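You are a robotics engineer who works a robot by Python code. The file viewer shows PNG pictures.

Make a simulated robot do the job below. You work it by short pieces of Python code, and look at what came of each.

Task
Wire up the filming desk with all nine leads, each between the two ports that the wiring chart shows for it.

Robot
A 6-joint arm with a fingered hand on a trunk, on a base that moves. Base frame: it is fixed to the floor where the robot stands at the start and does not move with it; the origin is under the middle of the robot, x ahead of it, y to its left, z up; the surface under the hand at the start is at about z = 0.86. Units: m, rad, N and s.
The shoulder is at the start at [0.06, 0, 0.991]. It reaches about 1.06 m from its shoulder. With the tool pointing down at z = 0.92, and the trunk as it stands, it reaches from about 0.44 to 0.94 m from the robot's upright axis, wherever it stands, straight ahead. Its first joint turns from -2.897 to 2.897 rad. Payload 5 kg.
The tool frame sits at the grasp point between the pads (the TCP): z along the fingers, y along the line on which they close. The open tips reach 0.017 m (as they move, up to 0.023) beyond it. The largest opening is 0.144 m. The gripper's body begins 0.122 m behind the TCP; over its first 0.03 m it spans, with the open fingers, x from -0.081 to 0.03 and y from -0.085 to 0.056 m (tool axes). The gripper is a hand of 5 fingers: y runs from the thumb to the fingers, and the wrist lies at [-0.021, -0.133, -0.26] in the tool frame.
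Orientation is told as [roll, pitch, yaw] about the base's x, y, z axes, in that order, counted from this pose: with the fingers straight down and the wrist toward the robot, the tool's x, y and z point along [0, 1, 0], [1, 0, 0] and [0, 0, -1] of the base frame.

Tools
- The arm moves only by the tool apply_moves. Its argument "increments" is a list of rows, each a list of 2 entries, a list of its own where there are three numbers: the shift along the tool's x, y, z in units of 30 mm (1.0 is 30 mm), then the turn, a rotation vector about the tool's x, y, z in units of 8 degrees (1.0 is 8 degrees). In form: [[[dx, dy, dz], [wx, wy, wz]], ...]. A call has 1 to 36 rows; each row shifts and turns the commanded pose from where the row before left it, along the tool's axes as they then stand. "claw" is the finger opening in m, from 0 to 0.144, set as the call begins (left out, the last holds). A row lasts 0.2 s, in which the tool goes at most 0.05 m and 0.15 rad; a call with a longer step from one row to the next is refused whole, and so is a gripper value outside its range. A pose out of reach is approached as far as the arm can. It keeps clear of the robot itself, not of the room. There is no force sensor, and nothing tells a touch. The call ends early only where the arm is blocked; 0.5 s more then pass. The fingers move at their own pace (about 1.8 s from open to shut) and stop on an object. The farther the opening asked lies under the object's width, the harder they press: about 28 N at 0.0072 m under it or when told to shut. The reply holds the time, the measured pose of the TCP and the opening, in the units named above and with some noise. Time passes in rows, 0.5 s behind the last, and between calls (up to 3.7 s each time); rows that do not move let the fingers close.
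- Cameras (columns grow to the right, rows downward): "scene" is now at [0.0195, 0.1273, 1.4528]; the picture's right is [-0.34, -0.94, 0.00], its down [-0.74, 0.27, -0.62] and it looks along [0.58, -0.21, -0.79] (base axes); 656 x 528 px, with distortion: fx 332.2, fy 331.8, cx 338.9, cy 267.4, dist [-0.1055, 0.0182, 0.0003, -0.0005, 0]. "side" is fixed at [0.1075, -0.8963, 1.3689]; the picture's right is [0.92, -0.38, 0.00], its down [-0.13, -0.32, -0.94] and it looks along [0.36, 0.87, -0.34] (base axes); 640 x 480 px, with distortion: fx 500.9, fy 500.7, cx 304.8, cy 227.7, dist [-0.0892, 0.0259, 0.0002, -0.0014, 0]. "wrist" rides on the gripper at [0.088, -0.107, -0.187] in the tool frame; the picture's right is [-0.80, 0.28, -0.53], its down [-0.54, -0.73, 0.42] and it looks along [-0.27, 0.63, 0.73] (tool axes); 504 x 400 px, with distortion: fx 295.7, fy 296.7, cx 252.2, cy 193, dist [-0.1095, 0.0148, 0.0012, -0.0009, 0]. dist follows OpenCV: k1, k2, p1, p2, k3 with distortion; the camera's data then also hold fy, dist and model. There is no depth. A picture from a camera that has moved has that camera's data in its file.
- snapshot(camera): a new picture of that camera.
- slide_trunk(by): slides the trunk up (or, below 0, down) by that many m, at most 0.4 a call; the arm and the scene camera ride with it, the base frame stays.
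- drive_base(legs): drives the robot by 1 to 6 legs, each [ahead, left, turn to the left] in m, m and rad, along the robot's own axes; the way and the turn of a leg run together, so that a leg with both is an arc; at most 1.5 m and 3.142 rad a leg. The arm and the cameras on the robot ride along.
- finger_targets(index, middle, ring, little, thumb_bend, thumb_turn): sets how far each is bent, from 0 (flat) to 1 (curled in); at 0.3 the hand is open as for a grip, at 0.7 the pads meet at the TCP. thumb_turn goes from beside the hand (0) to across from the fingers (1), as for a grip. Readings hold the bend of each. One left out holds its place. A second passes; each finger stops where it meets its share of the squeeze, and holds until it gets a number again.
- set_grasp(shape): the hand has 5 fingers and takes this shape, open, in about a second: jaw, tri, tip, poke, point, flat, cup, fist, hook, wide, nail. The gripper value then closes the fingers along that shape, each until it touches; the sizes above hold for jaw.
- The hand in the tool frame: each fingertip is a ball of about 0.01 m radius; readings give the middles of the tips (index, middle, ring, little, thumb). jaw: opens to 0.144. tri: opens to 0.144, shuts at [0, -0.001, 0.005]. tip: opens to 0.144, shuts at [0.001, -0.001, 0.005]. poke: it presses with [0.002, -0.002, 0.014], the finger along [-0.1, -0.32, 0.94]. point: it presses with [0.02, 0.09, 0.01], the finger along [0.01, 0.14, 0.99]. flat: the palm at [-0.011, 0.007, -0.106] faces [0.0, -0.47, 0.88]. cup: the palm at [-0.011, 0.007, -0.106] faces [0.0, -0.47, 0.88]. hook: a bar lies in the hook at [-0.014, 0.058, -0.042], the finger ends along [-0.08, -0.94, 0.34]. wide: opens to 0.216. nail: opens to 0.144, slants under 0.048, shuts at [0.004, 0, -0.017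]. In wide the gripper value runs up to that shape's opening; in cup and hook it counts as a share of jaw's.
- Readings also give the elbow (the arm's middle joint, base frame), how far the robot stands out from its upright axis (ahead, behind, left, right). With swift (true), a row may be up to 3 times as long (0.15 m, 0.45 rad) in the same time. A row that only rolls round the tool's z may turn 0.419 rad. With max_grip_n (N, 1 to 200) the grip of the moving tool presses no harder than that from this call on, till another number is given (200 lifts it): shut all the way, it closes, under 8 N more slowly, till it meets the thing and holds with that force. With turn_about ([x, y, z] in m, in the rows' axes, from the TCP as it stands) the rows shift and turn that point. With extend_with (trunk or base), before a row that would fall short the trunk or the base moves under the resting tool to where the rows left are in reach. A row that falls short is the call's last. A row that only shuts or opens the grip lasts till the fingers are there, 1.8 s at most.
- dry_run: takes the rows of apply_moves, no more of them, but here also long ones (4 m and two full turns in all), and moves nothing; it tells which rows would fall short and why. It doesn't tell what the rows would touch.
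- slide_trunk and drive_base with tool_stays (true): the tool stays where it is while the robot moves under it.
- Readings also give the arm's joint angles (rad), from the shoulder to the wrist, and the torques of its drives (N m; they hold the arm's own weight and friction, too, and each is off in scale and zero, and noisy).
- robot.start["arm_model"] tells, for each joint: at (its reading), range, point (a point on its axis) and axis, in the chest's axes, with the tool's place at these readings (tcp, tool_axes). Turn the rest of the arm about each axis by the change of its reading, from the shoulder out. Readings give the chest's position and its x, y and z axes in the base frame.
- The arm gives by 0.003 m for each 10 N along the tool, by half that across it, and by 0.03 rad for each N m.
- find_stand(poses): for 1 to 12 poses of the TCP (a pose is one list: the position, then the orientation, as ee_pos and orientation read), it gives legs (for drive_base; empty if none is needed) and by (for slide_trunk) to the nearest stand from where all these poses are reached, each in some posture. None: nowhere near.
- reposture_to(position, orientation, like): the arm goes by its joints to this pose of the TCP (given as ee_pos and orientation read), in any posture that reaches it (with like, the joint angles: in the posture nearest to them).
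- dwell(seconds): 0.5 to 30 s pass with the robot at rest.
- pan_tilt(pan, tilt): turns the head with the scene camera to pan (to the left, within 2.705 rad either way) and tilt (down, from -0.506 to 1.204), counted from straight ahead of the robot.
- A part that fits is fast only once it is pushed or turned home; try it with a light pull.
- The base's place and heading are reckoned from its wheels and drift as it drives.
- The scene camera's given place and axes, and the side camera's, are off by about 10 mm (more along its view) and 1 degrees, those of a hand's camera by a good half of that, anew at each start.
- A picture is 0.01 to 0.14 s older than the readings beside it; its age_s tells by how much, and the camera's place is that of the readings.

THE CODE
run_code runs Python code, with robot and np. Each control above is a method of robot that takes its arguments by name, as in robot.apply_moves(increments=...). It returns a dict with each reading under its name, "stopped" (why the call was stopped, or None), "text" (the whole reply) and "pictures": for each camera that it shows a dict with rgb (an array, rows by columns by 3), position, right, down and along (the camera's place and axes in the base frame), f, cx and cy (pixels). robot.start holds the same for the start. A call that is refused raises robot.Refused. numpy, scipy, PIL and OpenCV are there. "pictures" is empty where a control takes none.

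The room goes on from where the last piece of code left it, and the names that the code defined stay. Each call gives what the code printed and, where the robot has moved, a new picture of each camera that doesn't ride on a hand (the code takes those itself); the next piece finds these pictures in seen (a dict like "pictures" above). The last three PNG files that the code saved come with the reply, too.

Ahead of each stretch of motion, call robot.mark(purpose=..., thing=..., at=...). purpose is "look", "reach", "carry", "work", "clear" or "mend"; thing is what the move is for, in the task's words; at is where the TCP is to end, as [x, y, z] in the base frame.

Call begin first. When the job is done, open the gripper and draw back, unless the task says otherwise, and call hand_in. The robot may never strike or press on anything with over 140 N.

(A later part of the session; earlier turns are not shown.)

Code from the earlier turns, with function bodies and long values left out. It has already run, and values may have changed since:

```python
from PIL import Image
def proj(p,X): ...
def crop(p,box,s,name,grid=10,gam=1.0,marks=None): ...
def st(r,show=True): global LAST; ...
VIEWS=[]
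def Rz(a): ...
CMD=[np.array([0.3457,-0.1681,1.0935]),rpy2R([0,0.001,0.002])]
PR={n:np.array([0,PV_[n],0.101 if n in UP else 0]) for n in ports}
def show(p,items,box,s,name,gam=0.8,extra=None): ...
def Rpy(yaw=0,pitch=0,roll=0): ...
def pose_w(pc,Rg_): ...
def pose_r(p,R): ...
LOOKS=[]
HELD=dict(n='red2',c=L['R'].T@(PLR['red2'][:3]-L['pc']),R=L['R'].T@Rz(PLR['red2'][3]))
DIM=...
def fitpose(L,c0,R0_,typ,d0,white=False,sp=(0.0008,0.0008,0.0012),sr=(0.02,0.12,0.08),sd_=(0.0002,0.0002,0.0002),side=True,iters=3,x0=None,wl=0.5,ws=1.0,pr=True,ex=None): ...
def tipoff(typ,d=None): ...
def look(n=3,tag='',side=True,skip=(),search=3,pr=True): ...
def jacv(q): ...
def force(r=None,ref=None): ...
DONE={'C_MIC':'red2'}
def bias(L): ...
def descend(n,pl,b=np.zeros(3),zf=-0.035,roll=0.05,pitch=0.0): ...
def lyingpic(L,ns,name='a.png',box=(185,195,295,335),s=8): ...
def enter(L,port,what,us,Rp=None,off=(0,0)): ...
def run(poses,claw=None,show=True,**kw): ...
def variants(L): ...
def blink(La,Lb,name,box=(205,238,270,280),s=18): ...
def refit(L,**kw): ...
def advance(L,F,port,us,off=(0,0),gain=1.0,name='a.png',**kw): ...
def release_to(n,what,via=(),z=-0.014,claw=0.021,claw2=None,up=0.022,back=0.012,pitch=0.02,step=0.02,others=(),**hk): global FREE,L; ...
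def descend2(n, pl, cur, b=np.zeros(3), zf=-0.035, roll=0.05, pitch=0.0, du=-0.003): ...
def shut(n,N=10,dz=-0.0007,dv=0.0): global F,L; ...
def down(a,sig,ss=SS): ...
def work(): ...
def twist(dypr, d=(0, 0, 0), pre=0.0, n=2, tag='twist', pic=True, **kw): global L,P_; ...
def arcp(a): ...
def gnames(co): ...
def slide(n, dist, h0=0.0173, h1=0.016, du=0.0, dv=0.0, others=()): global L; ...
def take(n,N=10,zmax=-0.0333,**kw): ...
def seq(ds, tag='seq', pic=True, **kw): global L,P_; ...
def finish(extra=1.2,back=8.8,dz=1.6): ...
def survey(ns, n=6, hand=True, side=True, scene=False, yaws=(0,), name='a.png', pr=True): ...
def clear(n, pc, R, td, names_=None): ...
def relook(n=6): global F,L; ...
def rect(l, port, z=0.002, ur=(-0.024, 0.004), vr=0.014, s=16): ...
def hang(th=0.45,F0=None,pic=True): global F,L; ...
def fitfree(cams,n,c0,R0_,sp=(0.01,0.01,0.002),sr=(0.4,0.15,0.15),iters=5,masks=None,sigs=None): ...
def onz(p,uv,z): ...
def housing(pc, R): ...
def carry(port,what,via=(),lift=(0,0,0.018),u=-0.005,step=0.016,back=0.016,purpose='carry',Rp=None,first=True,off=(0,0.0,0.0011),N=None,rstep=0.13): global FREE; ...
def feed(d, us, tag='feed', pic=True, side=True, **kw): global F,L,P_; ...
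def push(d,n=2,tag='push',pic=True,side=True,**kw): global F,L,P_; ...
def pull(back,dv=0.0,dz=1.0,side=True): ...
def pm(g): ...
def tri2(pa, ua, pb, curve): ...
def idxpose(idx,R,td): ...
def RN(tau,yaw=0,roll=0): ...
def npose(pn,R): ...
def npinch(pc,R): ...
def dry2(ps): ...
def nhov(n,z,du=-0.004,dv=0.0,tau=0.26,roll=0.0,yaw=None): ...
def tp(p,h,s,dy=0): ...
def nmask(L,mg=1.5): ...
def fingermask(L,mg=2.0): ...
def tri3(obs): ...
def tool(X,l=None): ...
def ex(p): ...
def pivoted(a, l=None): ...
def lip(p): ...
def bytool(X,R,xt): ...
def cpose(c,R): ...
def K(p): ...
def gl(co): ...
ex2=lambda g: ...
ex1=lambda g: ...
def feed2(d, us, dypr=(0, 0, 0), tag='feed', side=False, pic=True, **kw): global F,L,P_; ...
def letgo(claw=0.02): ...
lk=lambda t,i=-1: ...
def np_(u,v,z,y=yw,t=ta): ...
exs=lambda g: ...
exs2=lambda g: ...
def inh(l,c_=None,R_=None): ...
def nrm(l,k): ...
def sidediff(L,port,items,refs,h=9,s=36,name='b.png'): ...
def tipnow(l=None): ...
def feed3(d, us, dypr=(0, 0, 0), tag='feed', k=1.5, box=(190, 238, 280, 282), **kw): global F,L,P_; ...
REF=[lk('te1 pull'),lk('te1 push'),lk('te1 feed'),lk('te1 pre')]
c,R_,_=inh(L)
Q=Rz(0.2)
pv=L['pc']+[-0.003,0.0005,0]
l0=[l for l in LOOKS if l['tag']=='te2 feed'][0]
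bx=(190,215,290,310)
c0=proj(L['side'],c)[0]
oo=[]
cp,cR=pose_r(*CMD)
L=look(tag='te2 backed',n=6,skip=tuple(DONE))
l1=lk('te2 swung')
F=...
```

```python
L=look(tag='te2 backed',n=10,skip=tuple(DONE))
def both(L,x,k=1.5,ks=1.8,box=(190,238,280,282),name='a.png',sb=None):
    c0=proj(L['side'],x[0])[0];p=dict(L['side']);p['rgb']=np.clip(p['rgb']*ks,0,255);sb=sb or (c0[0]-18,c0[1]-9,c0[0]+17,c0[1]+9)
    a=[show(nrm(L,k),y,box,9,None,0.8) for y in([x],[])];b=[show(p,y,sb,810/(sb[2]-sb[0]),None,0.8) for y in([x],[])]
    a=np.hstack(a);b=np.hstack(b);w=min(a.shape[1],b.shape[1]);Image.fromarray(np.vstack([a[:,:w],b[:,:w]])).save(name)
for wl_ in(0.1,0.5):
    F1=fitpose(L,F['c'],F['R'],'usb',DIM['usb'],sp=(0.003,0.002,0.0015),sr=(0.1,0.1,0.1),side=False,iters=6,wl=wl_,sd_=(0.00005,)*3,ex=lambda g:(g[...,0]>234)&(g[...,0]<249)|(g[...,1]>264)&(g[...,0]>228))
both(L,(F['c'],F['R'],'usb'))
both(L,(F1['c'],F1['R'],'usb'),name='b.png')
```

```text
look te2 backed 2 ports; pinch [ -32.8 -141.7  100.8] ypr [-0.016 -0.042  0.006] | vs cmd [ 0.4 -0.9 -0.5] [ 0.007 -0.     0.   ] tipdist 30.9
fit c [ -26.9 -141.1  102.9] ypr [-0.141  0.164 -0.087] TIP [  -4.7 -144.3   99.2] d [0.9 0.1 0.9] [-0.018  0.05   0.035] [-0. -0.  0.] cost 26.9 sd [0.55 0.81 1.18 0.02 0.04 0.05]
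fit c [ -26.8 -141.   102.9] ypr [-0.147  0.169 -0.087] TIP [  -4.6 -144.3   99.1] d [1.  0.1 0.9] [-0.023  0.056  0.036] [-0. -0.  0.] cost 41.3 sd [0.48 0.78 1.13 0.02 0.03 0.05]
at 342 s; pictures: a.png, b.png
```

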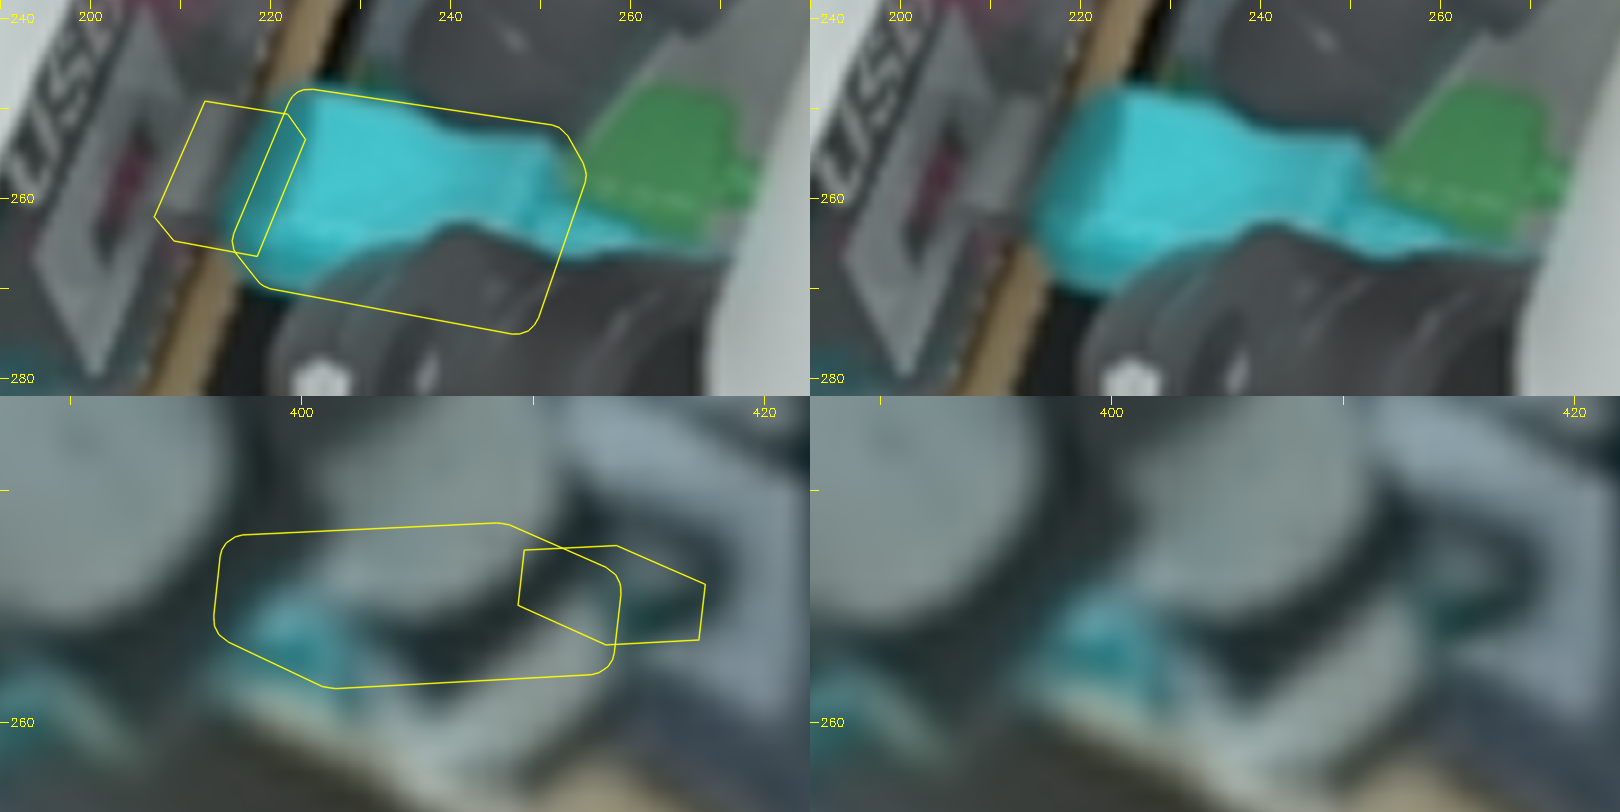

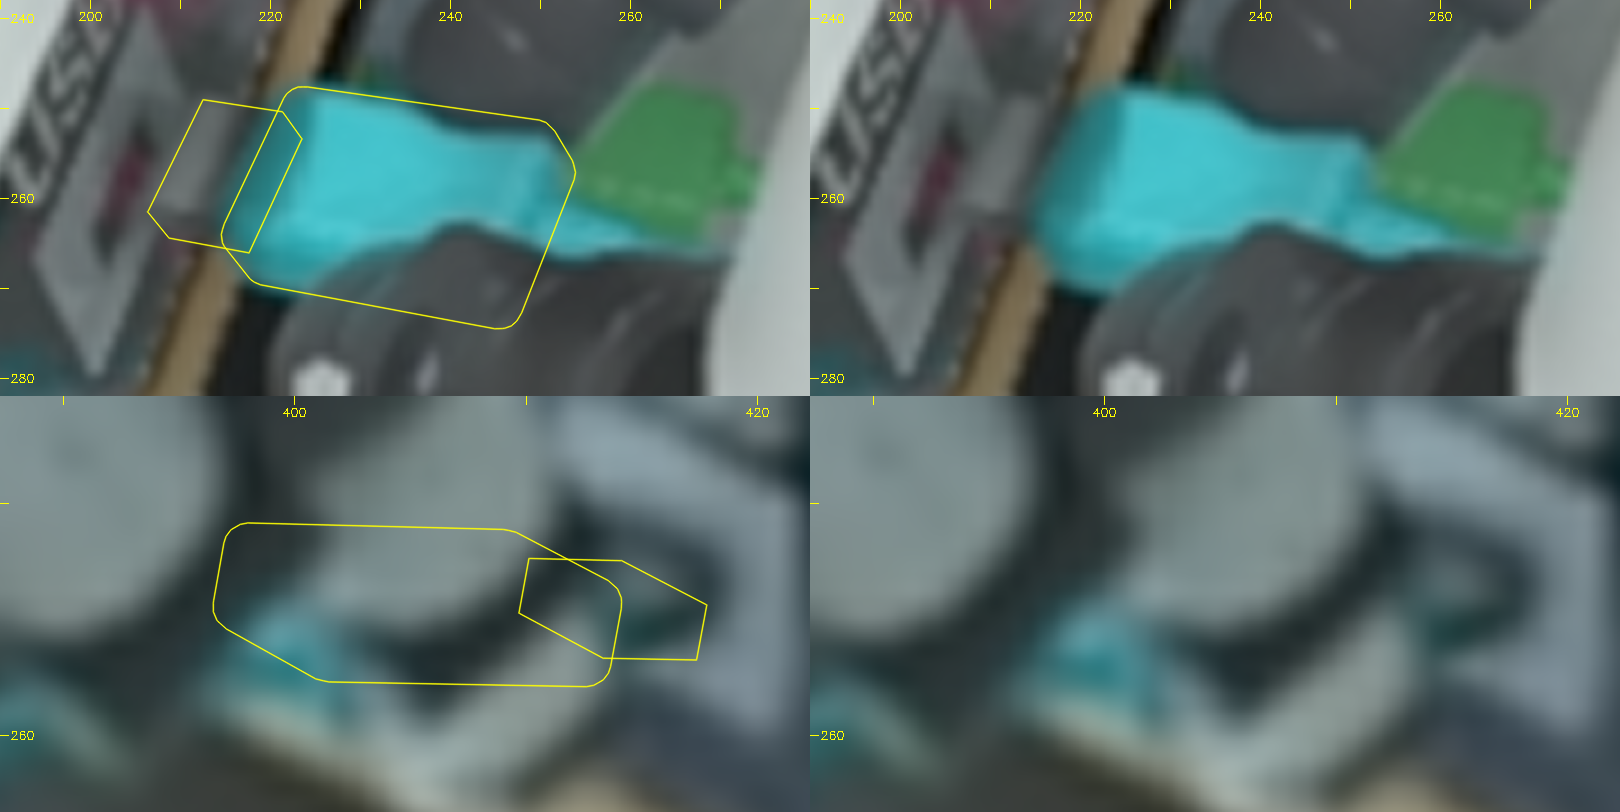

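```python
def zoom(p,box,s,lo_,hi_,name=None,grid=2):
    q=dict(p);q['rgb']=np.clip((p['rgb']-lo_)*255/(hi_-lo_),0,255);return crop(q,box,s,name,grid=grid)
zoom(L['cam'],(194,242,232,274),34,20,110,'a.png')
ref=dict(L['side']);ref['rgb']=np.mean([l['side']['rgb'] for l in REF],0)
Image.fromarray(np.hstack([zoom(L['side'],(409,246,423,261),52,10,110),zoom(ref,(409,246,423,261),52,10,110)])).save('b.png')
print(proj(L['side'],PR['D_USB']),proj(L['cam'],PR['D_USB']))
for p in(L['cam'],L['side']): print([(proj(p,PR['D_USB']+e_)-proj(p,PR['D_USB']))[0].round(3).tolist() for e_ in np.eye(3)*0.001])
```

```text
[[416.2031 252.3359]] [[203.1148 259.0501]]
[[-1.123, -0.149], [-0.414, 1.028], [-0.317, -0.705]]
[[0.419, -0.103], [-0.36, -0.189], [0.045, -0.503]]
at 342 s; pictures: a.png, b.png
```

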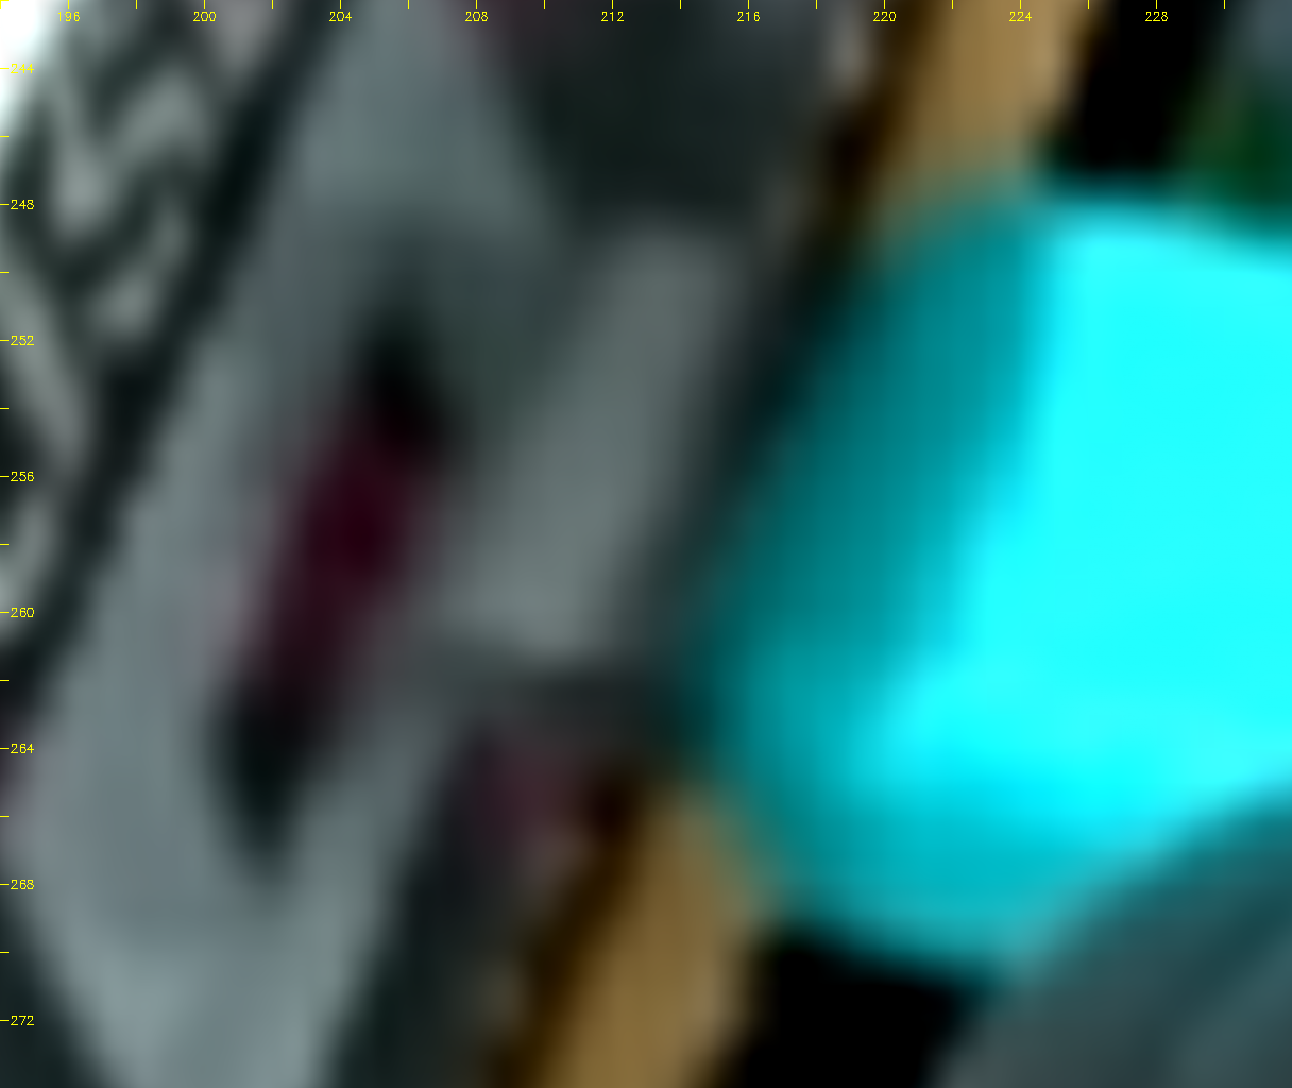

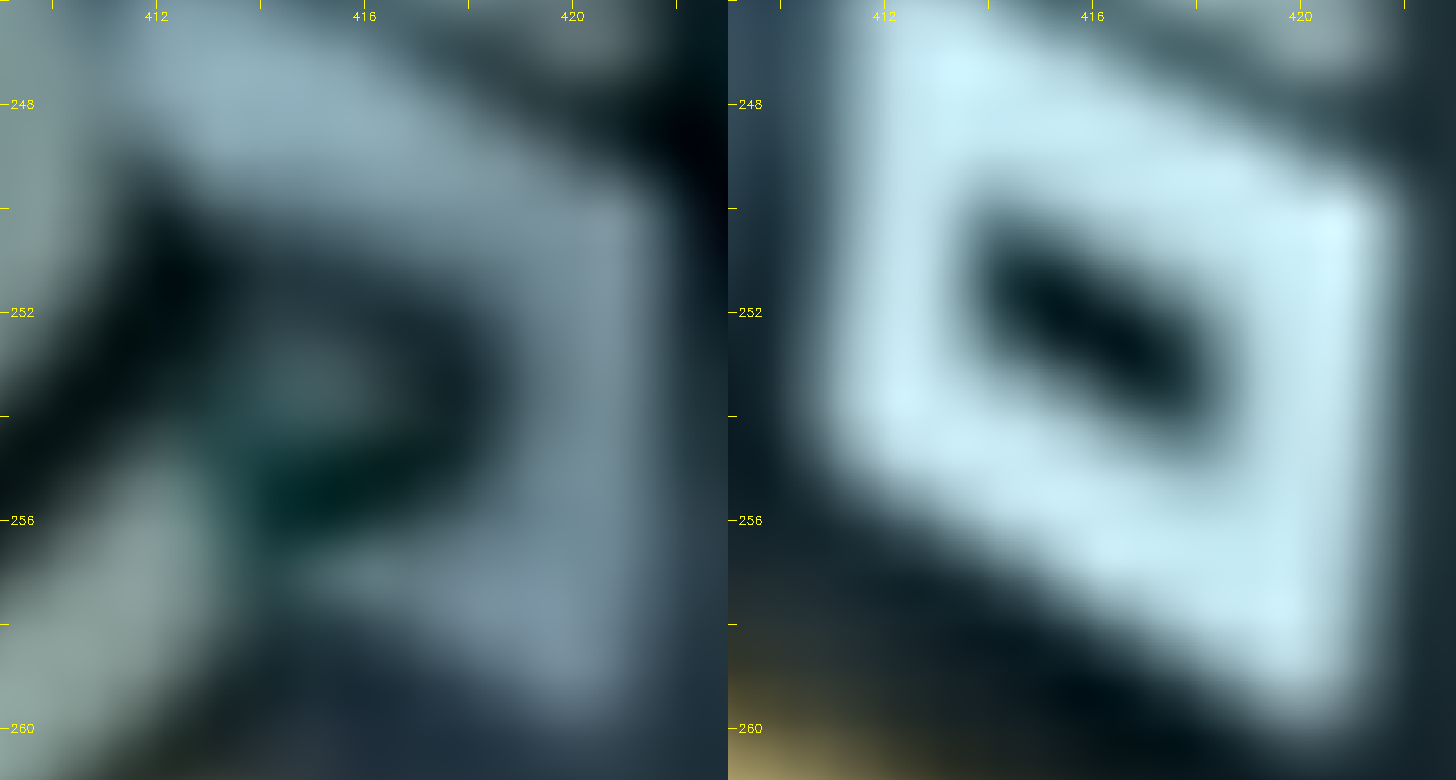

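```python
tipm=PR['D_USB']+np.array([-4.6,-3.3,-0.3])/1000;R_=Rpy(-0.03,0,0)
HELD['c']=L['R'].T@(tipm-R_@tipoff('usb')-L['pc']);HELD['R']=L['R'].T@R_;HELD['c0']=HELD['c'];HELD['R0']=HELD['R'];print(HELD['c']*1000)
robot.mark(purpose='carry',thing='teal lead to DRIVE USB',at=pose_w(L['cmd'][0]+[0.003,0.003,0],L['cmd'][1])[0].tolist())
feed3((3.2,0.3),(1.0,2.6),dypr=(0.015,0,0))
def zooms(L,port,refs=None):
    a=proj(L['cam'],PR[port])[0].round();b=proj(L['side'],PR[port])[0].round();print('port at',proj(L['cam'],PR[port])[0].round(2),proj(L['side'],PR[port])[0].round(2))
    o1=zoom(L['cam'],(a[0]-10,a[1]-15,a[0]+20,a[1]+15),28,20,115);o2=zoom(L['side'],(b[0]-8,b[1]-7,b[0]+6,b[1]+8),56,10,110)
    Image.fromarray(np.hstack([o1,o2])).save('b.png')
zooms(L,'D_USB')
```

```text
[ 5.4875 -0.8651 -0.337 ]
look te2 feed 2 ports; pinch [ -30.1 -139.9  100.7] ypr [-0.009 -0.039  0.005] | vs cmd [ 0.5 -1.9 -0.9] [-0.001  0.003 -0.   ] tipdist 31.0
['S_IN', 'W_AUD'] force [-0.6  0.3  0.6] cmd [ -30.6 -138.   101.6]
tip [-1.9 -1.3 -0.5] [-0.023  0.003 -0.001]
port at [206.92 257.32] [416.2  252.34]
at 343 s; pictures: scene, side, a.png, b.png
```

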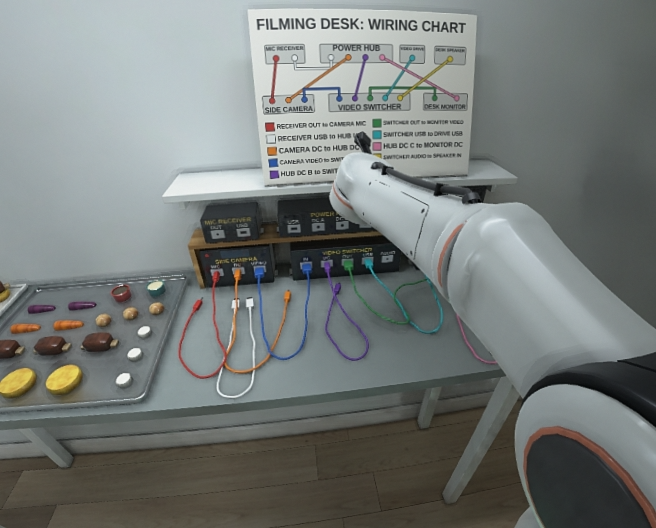

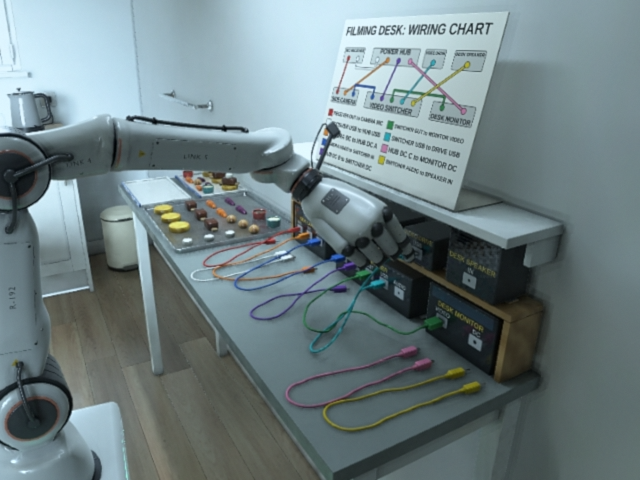

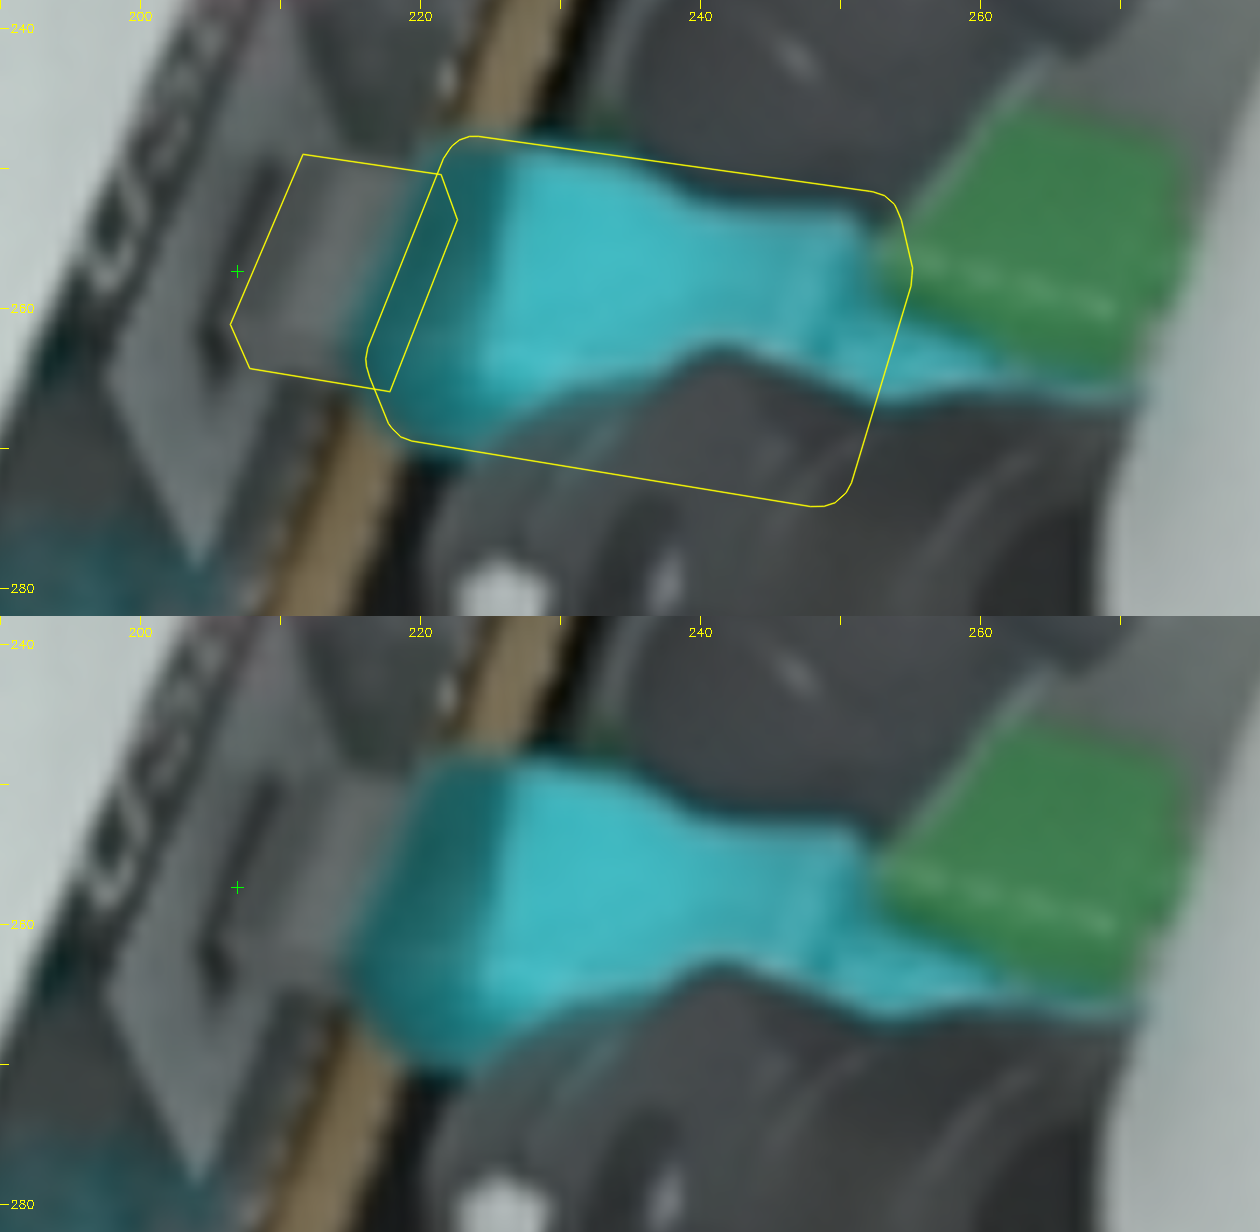

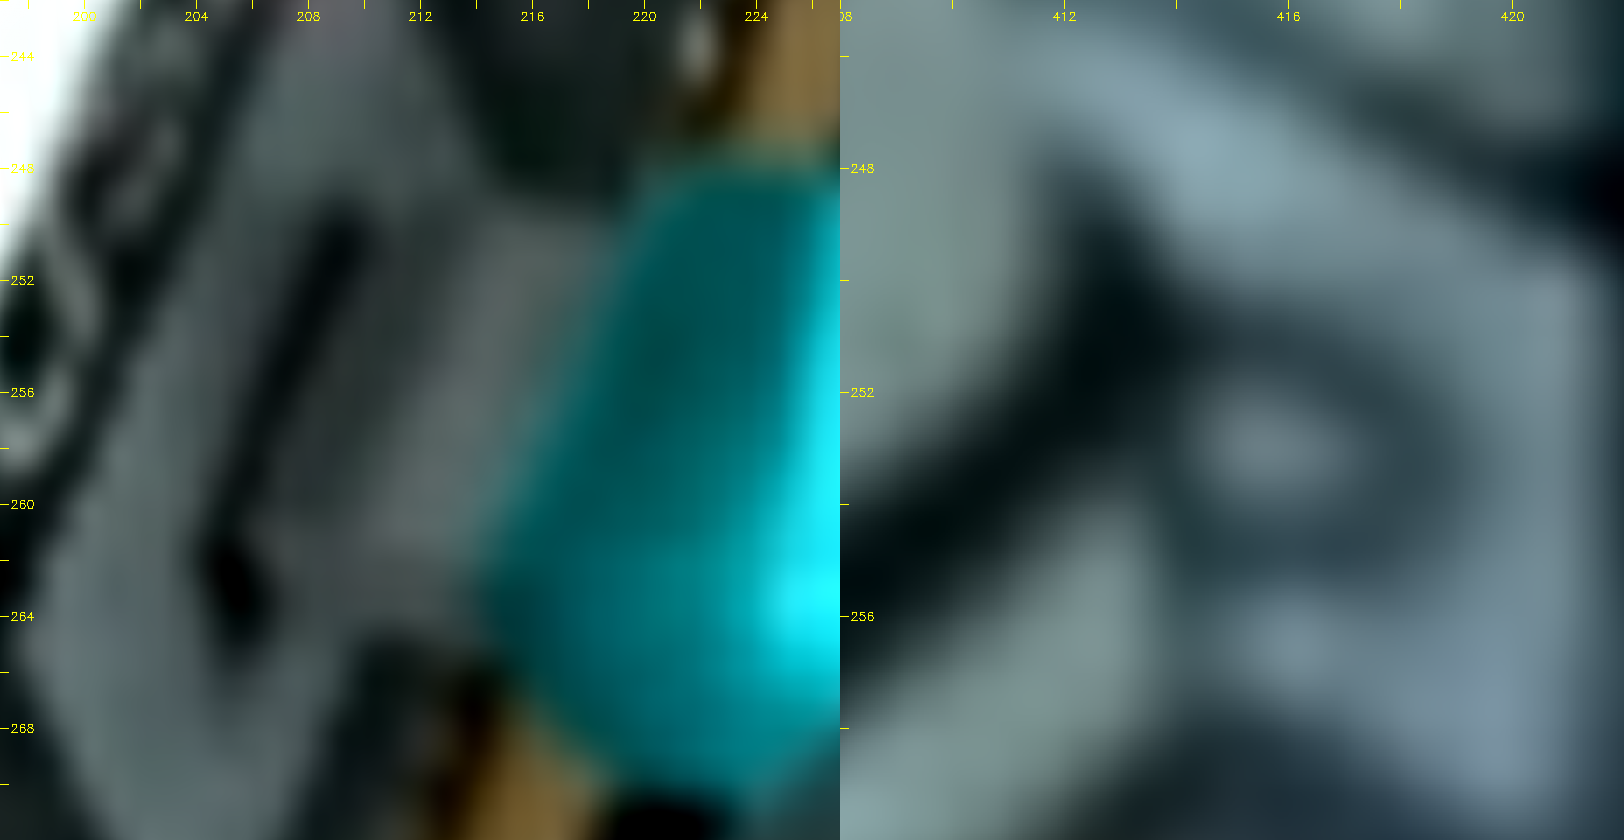

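```python
work()
feed3((1.1,0.1),(0.3,1.4,2.6))
zooms(L,'D_USB');print(LAST['fingertips'][0],LAST['fingertips'][4])
```

```text
look te2 feed 2 ports; pinch [ -28.1 -138.3  101.1] ypr [-0.01  -0.04   0.005] | vs cmd [-0.1 -1.4 -0.6] [-0.002  0.003 -0.001] tipdist 30.8
['S_IN', 'W_AUD'] force [ 1.8  0.6 -0.4] cmd [ -28.  -136.9  101.7]
tip [ 0.1  0.2 -0.1] [-0.024  0.003 -0.001]
port at [209.88 256.31] [416.2  252.34]
[0.0019, 0.0147, 0.006] [-0.0018, -0.0158, 0.0041]
at 344 s; pictures: scene, side, a.png, b.png
```

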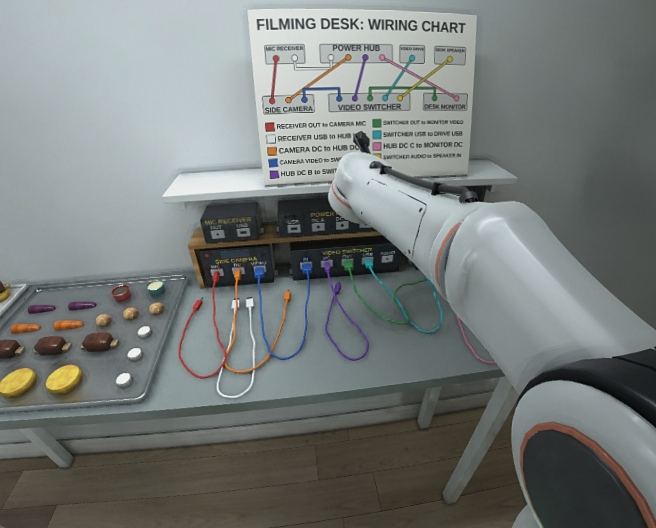

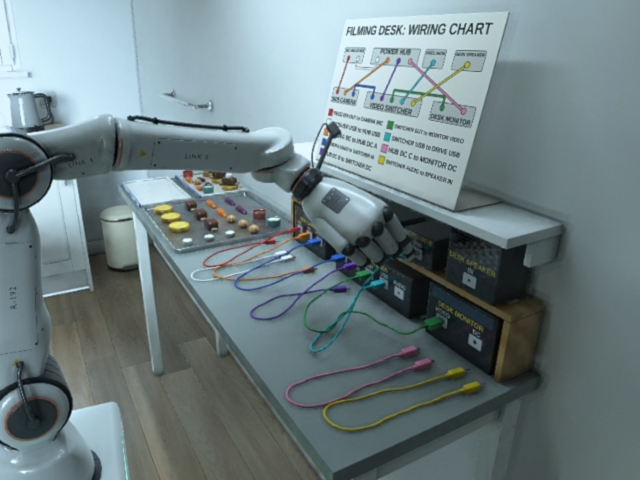

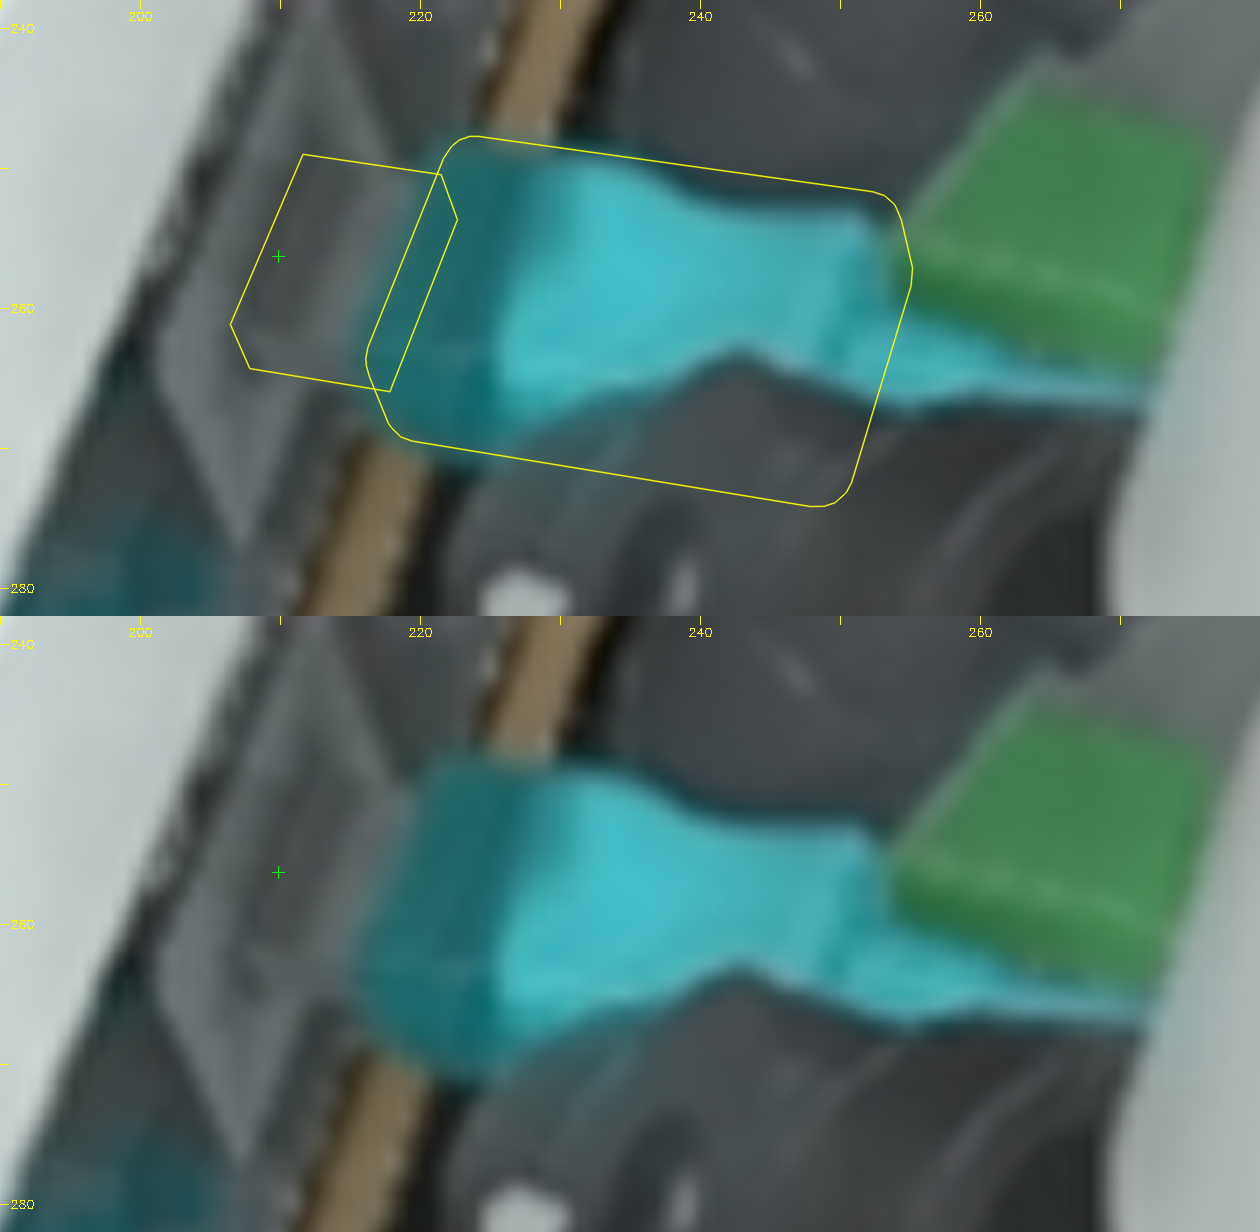

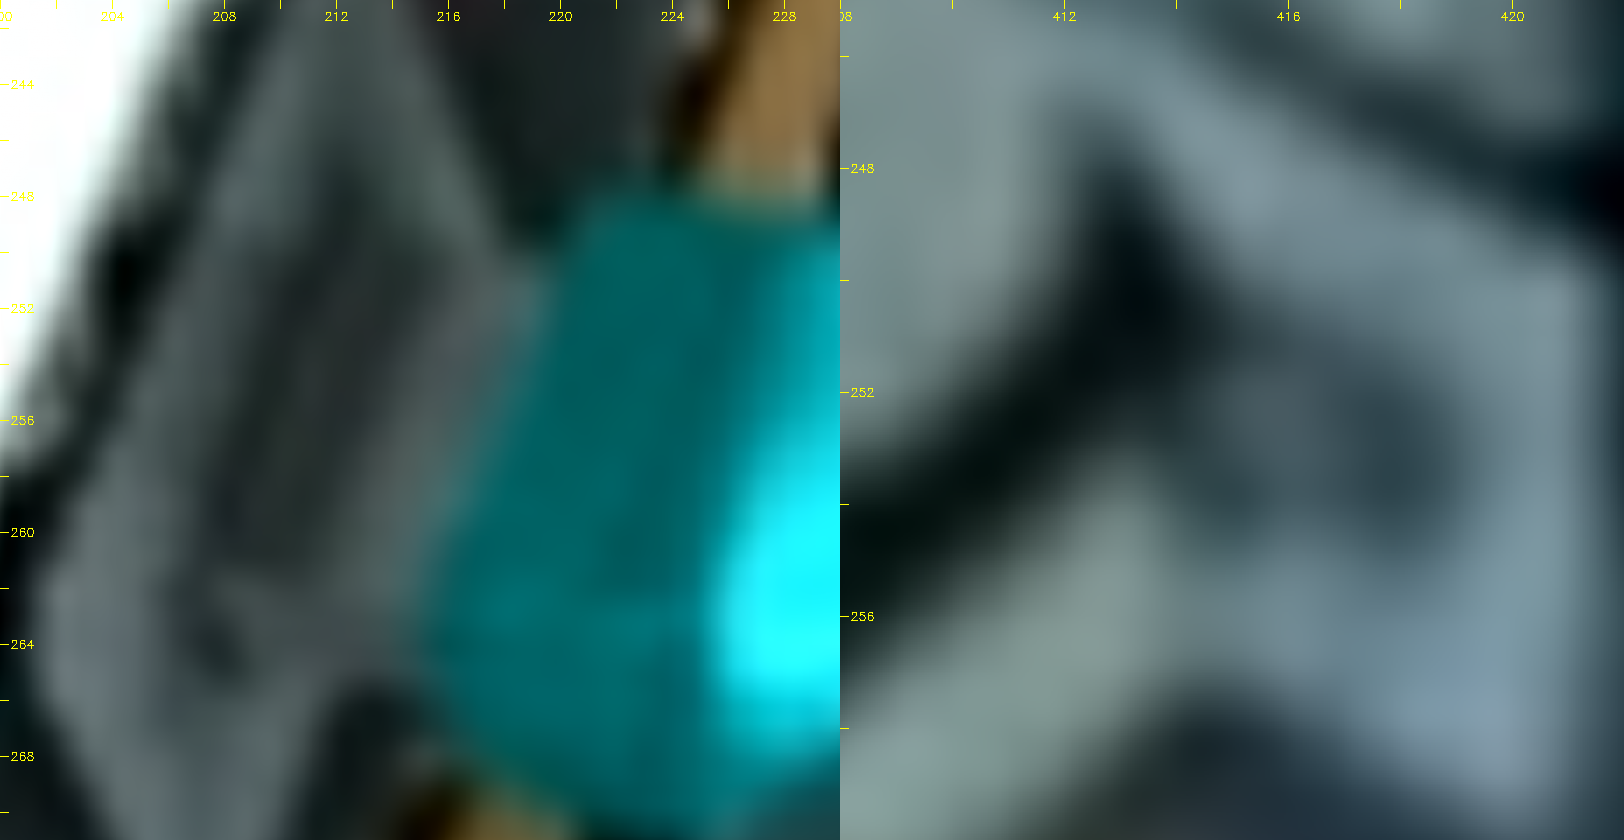

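```python
feed3((-0.8,-0.25),(0.0,0.8,1.8))
zooms(L,'D_USB');print(LAST['fingertips'][0],LAST['fingertips'][4])
```

```text
look te2 feed 2 ports; pinch [ -27.2 -139.1  101.7] ypr [-0.009 -0.042  0.004] | vs cmd [-1.1 -1.4  0.2] [-0.001  0.001 -0.002] tipdist 30.8
['S_IN', 'W_AUD'] force [2.3 0.6 0.1] cmd [ -26.2 -137.7  101.5]
tip [ 0.9 -0.5  0.5] [-0.023  0.001 -0.002]
port at [210.72 257.63] [416.2  252.34]
[0.0019, 0.0147, 0.006] [-0.0018, -0.0158, 0.0041]
at 345 s; pictures: scene, side, a.png, b.png
```

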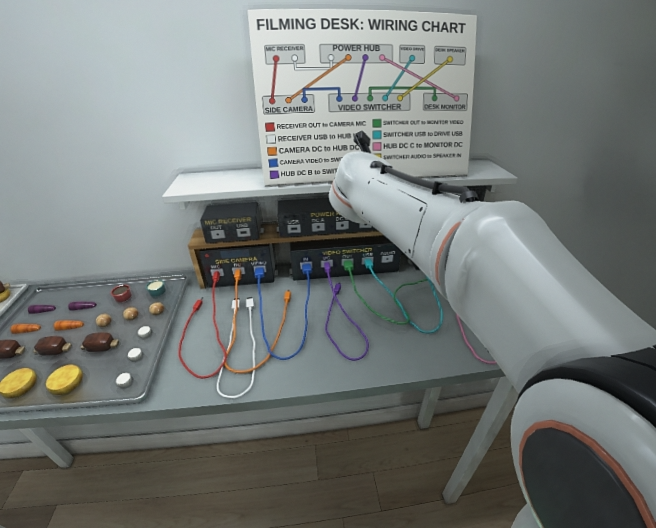

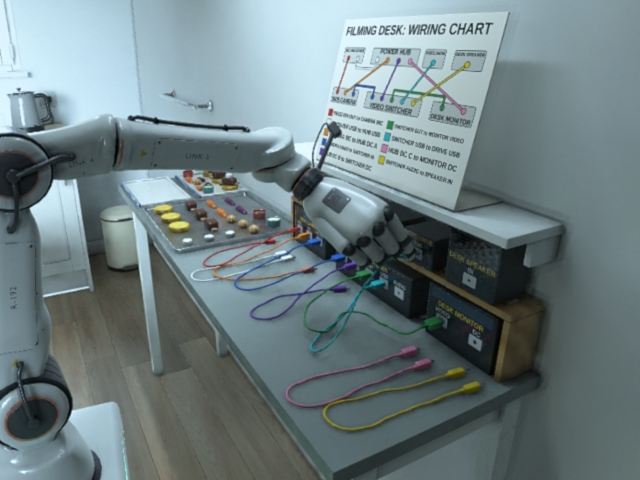

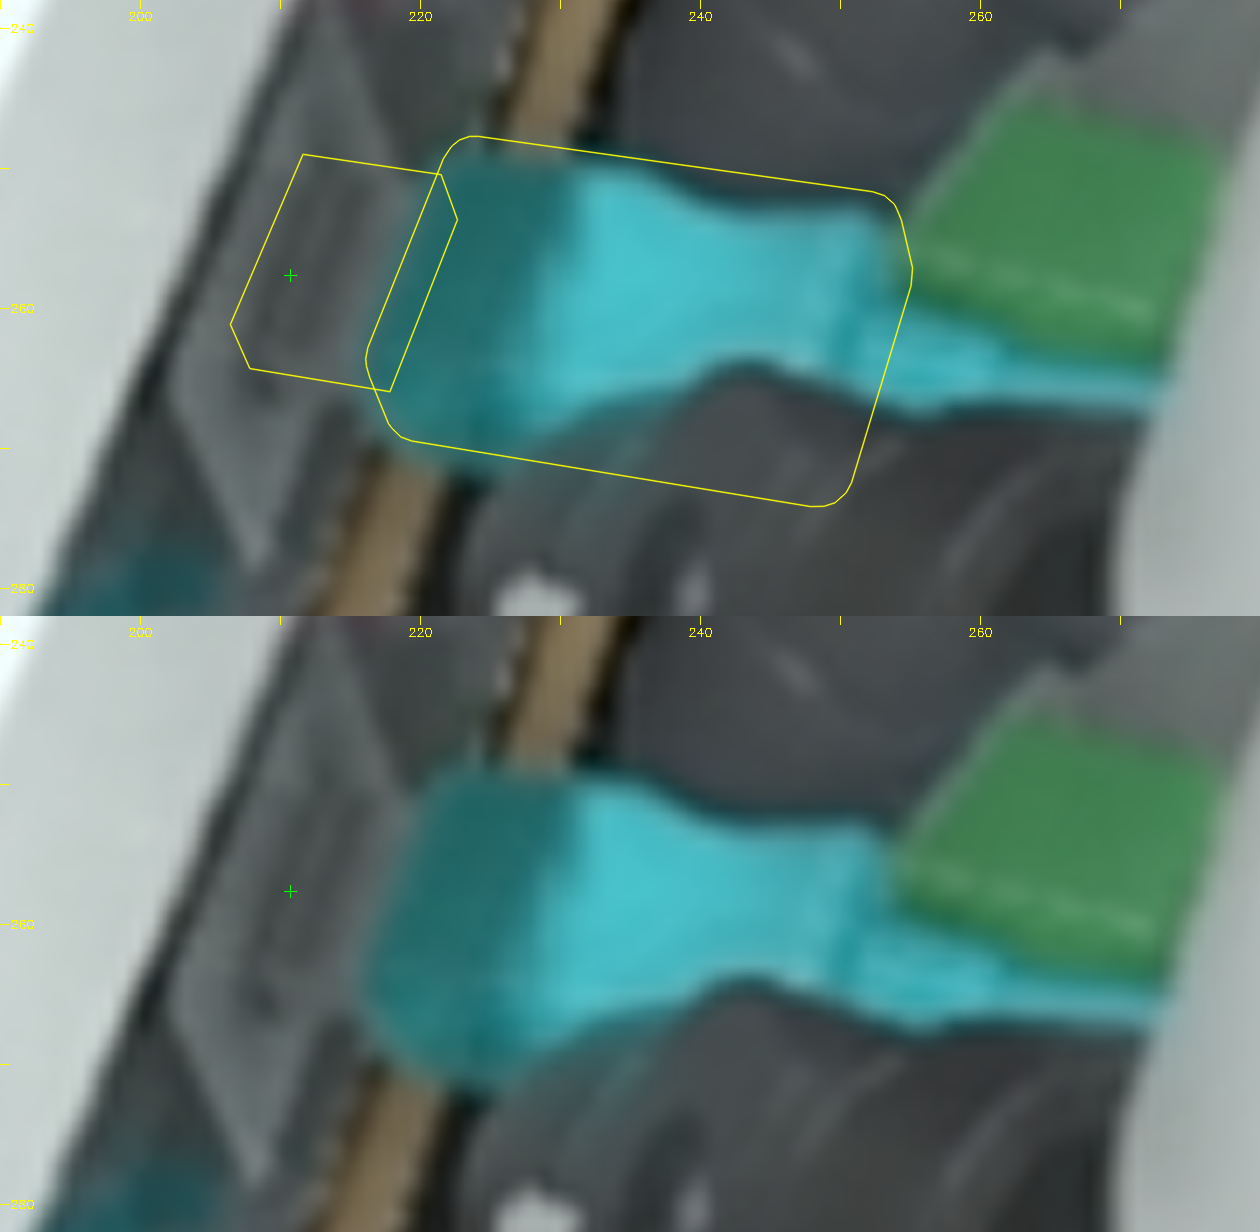

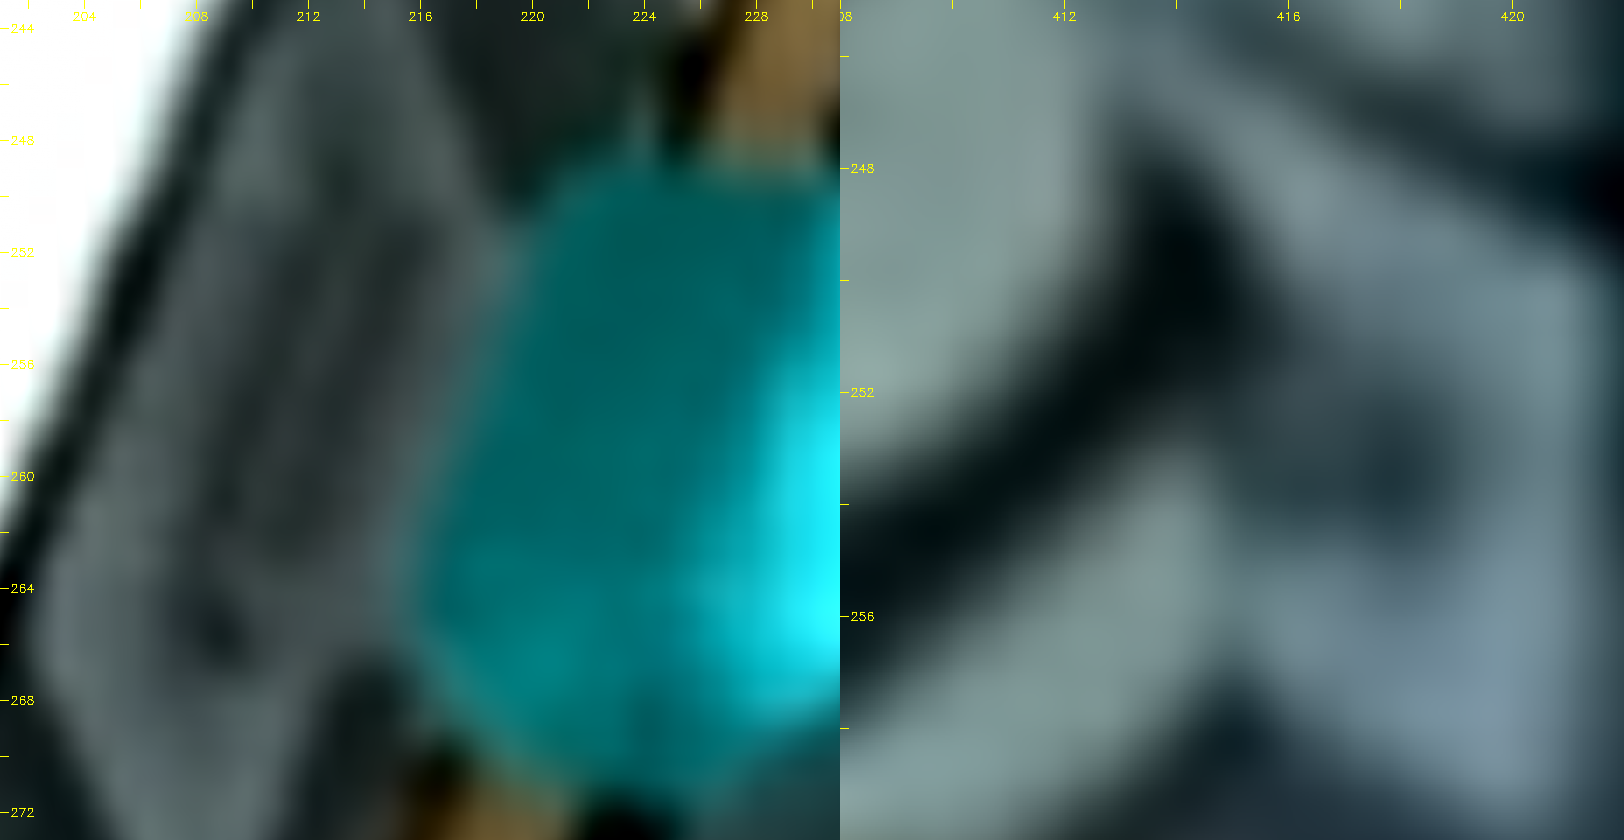

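```python
feed3((0.9,-0.5),(1.0,2.2))
zooms(L,'D_USB');print(LAST['fingertips'][0],LAST['fingertips'][4])
```

```text
look te2 feed 2 ports; pinch [ -27.9 -139.3  101.1] ypr [-0.016 -0.039  0.006] | vs cmd [-3.9 -2.5  0.1] [-0.008  0.004  0.   ] tipdist 30.8
['S_IN', 'W_AUD'] force [10.5  3.1  1.8] cmd [ -24.  -136.8  101. ]
tip [ 0.3 -0.9 -0.1] [-0.03   0.004  0.   ]
port at [209.66 257.48] [416.2  252.34]
[0.0058, 0.0147, 0.0065] [-0.0002, -0.0154, 0.0039]
at 346 s; pictures: scene, side, a.png, b.png
```

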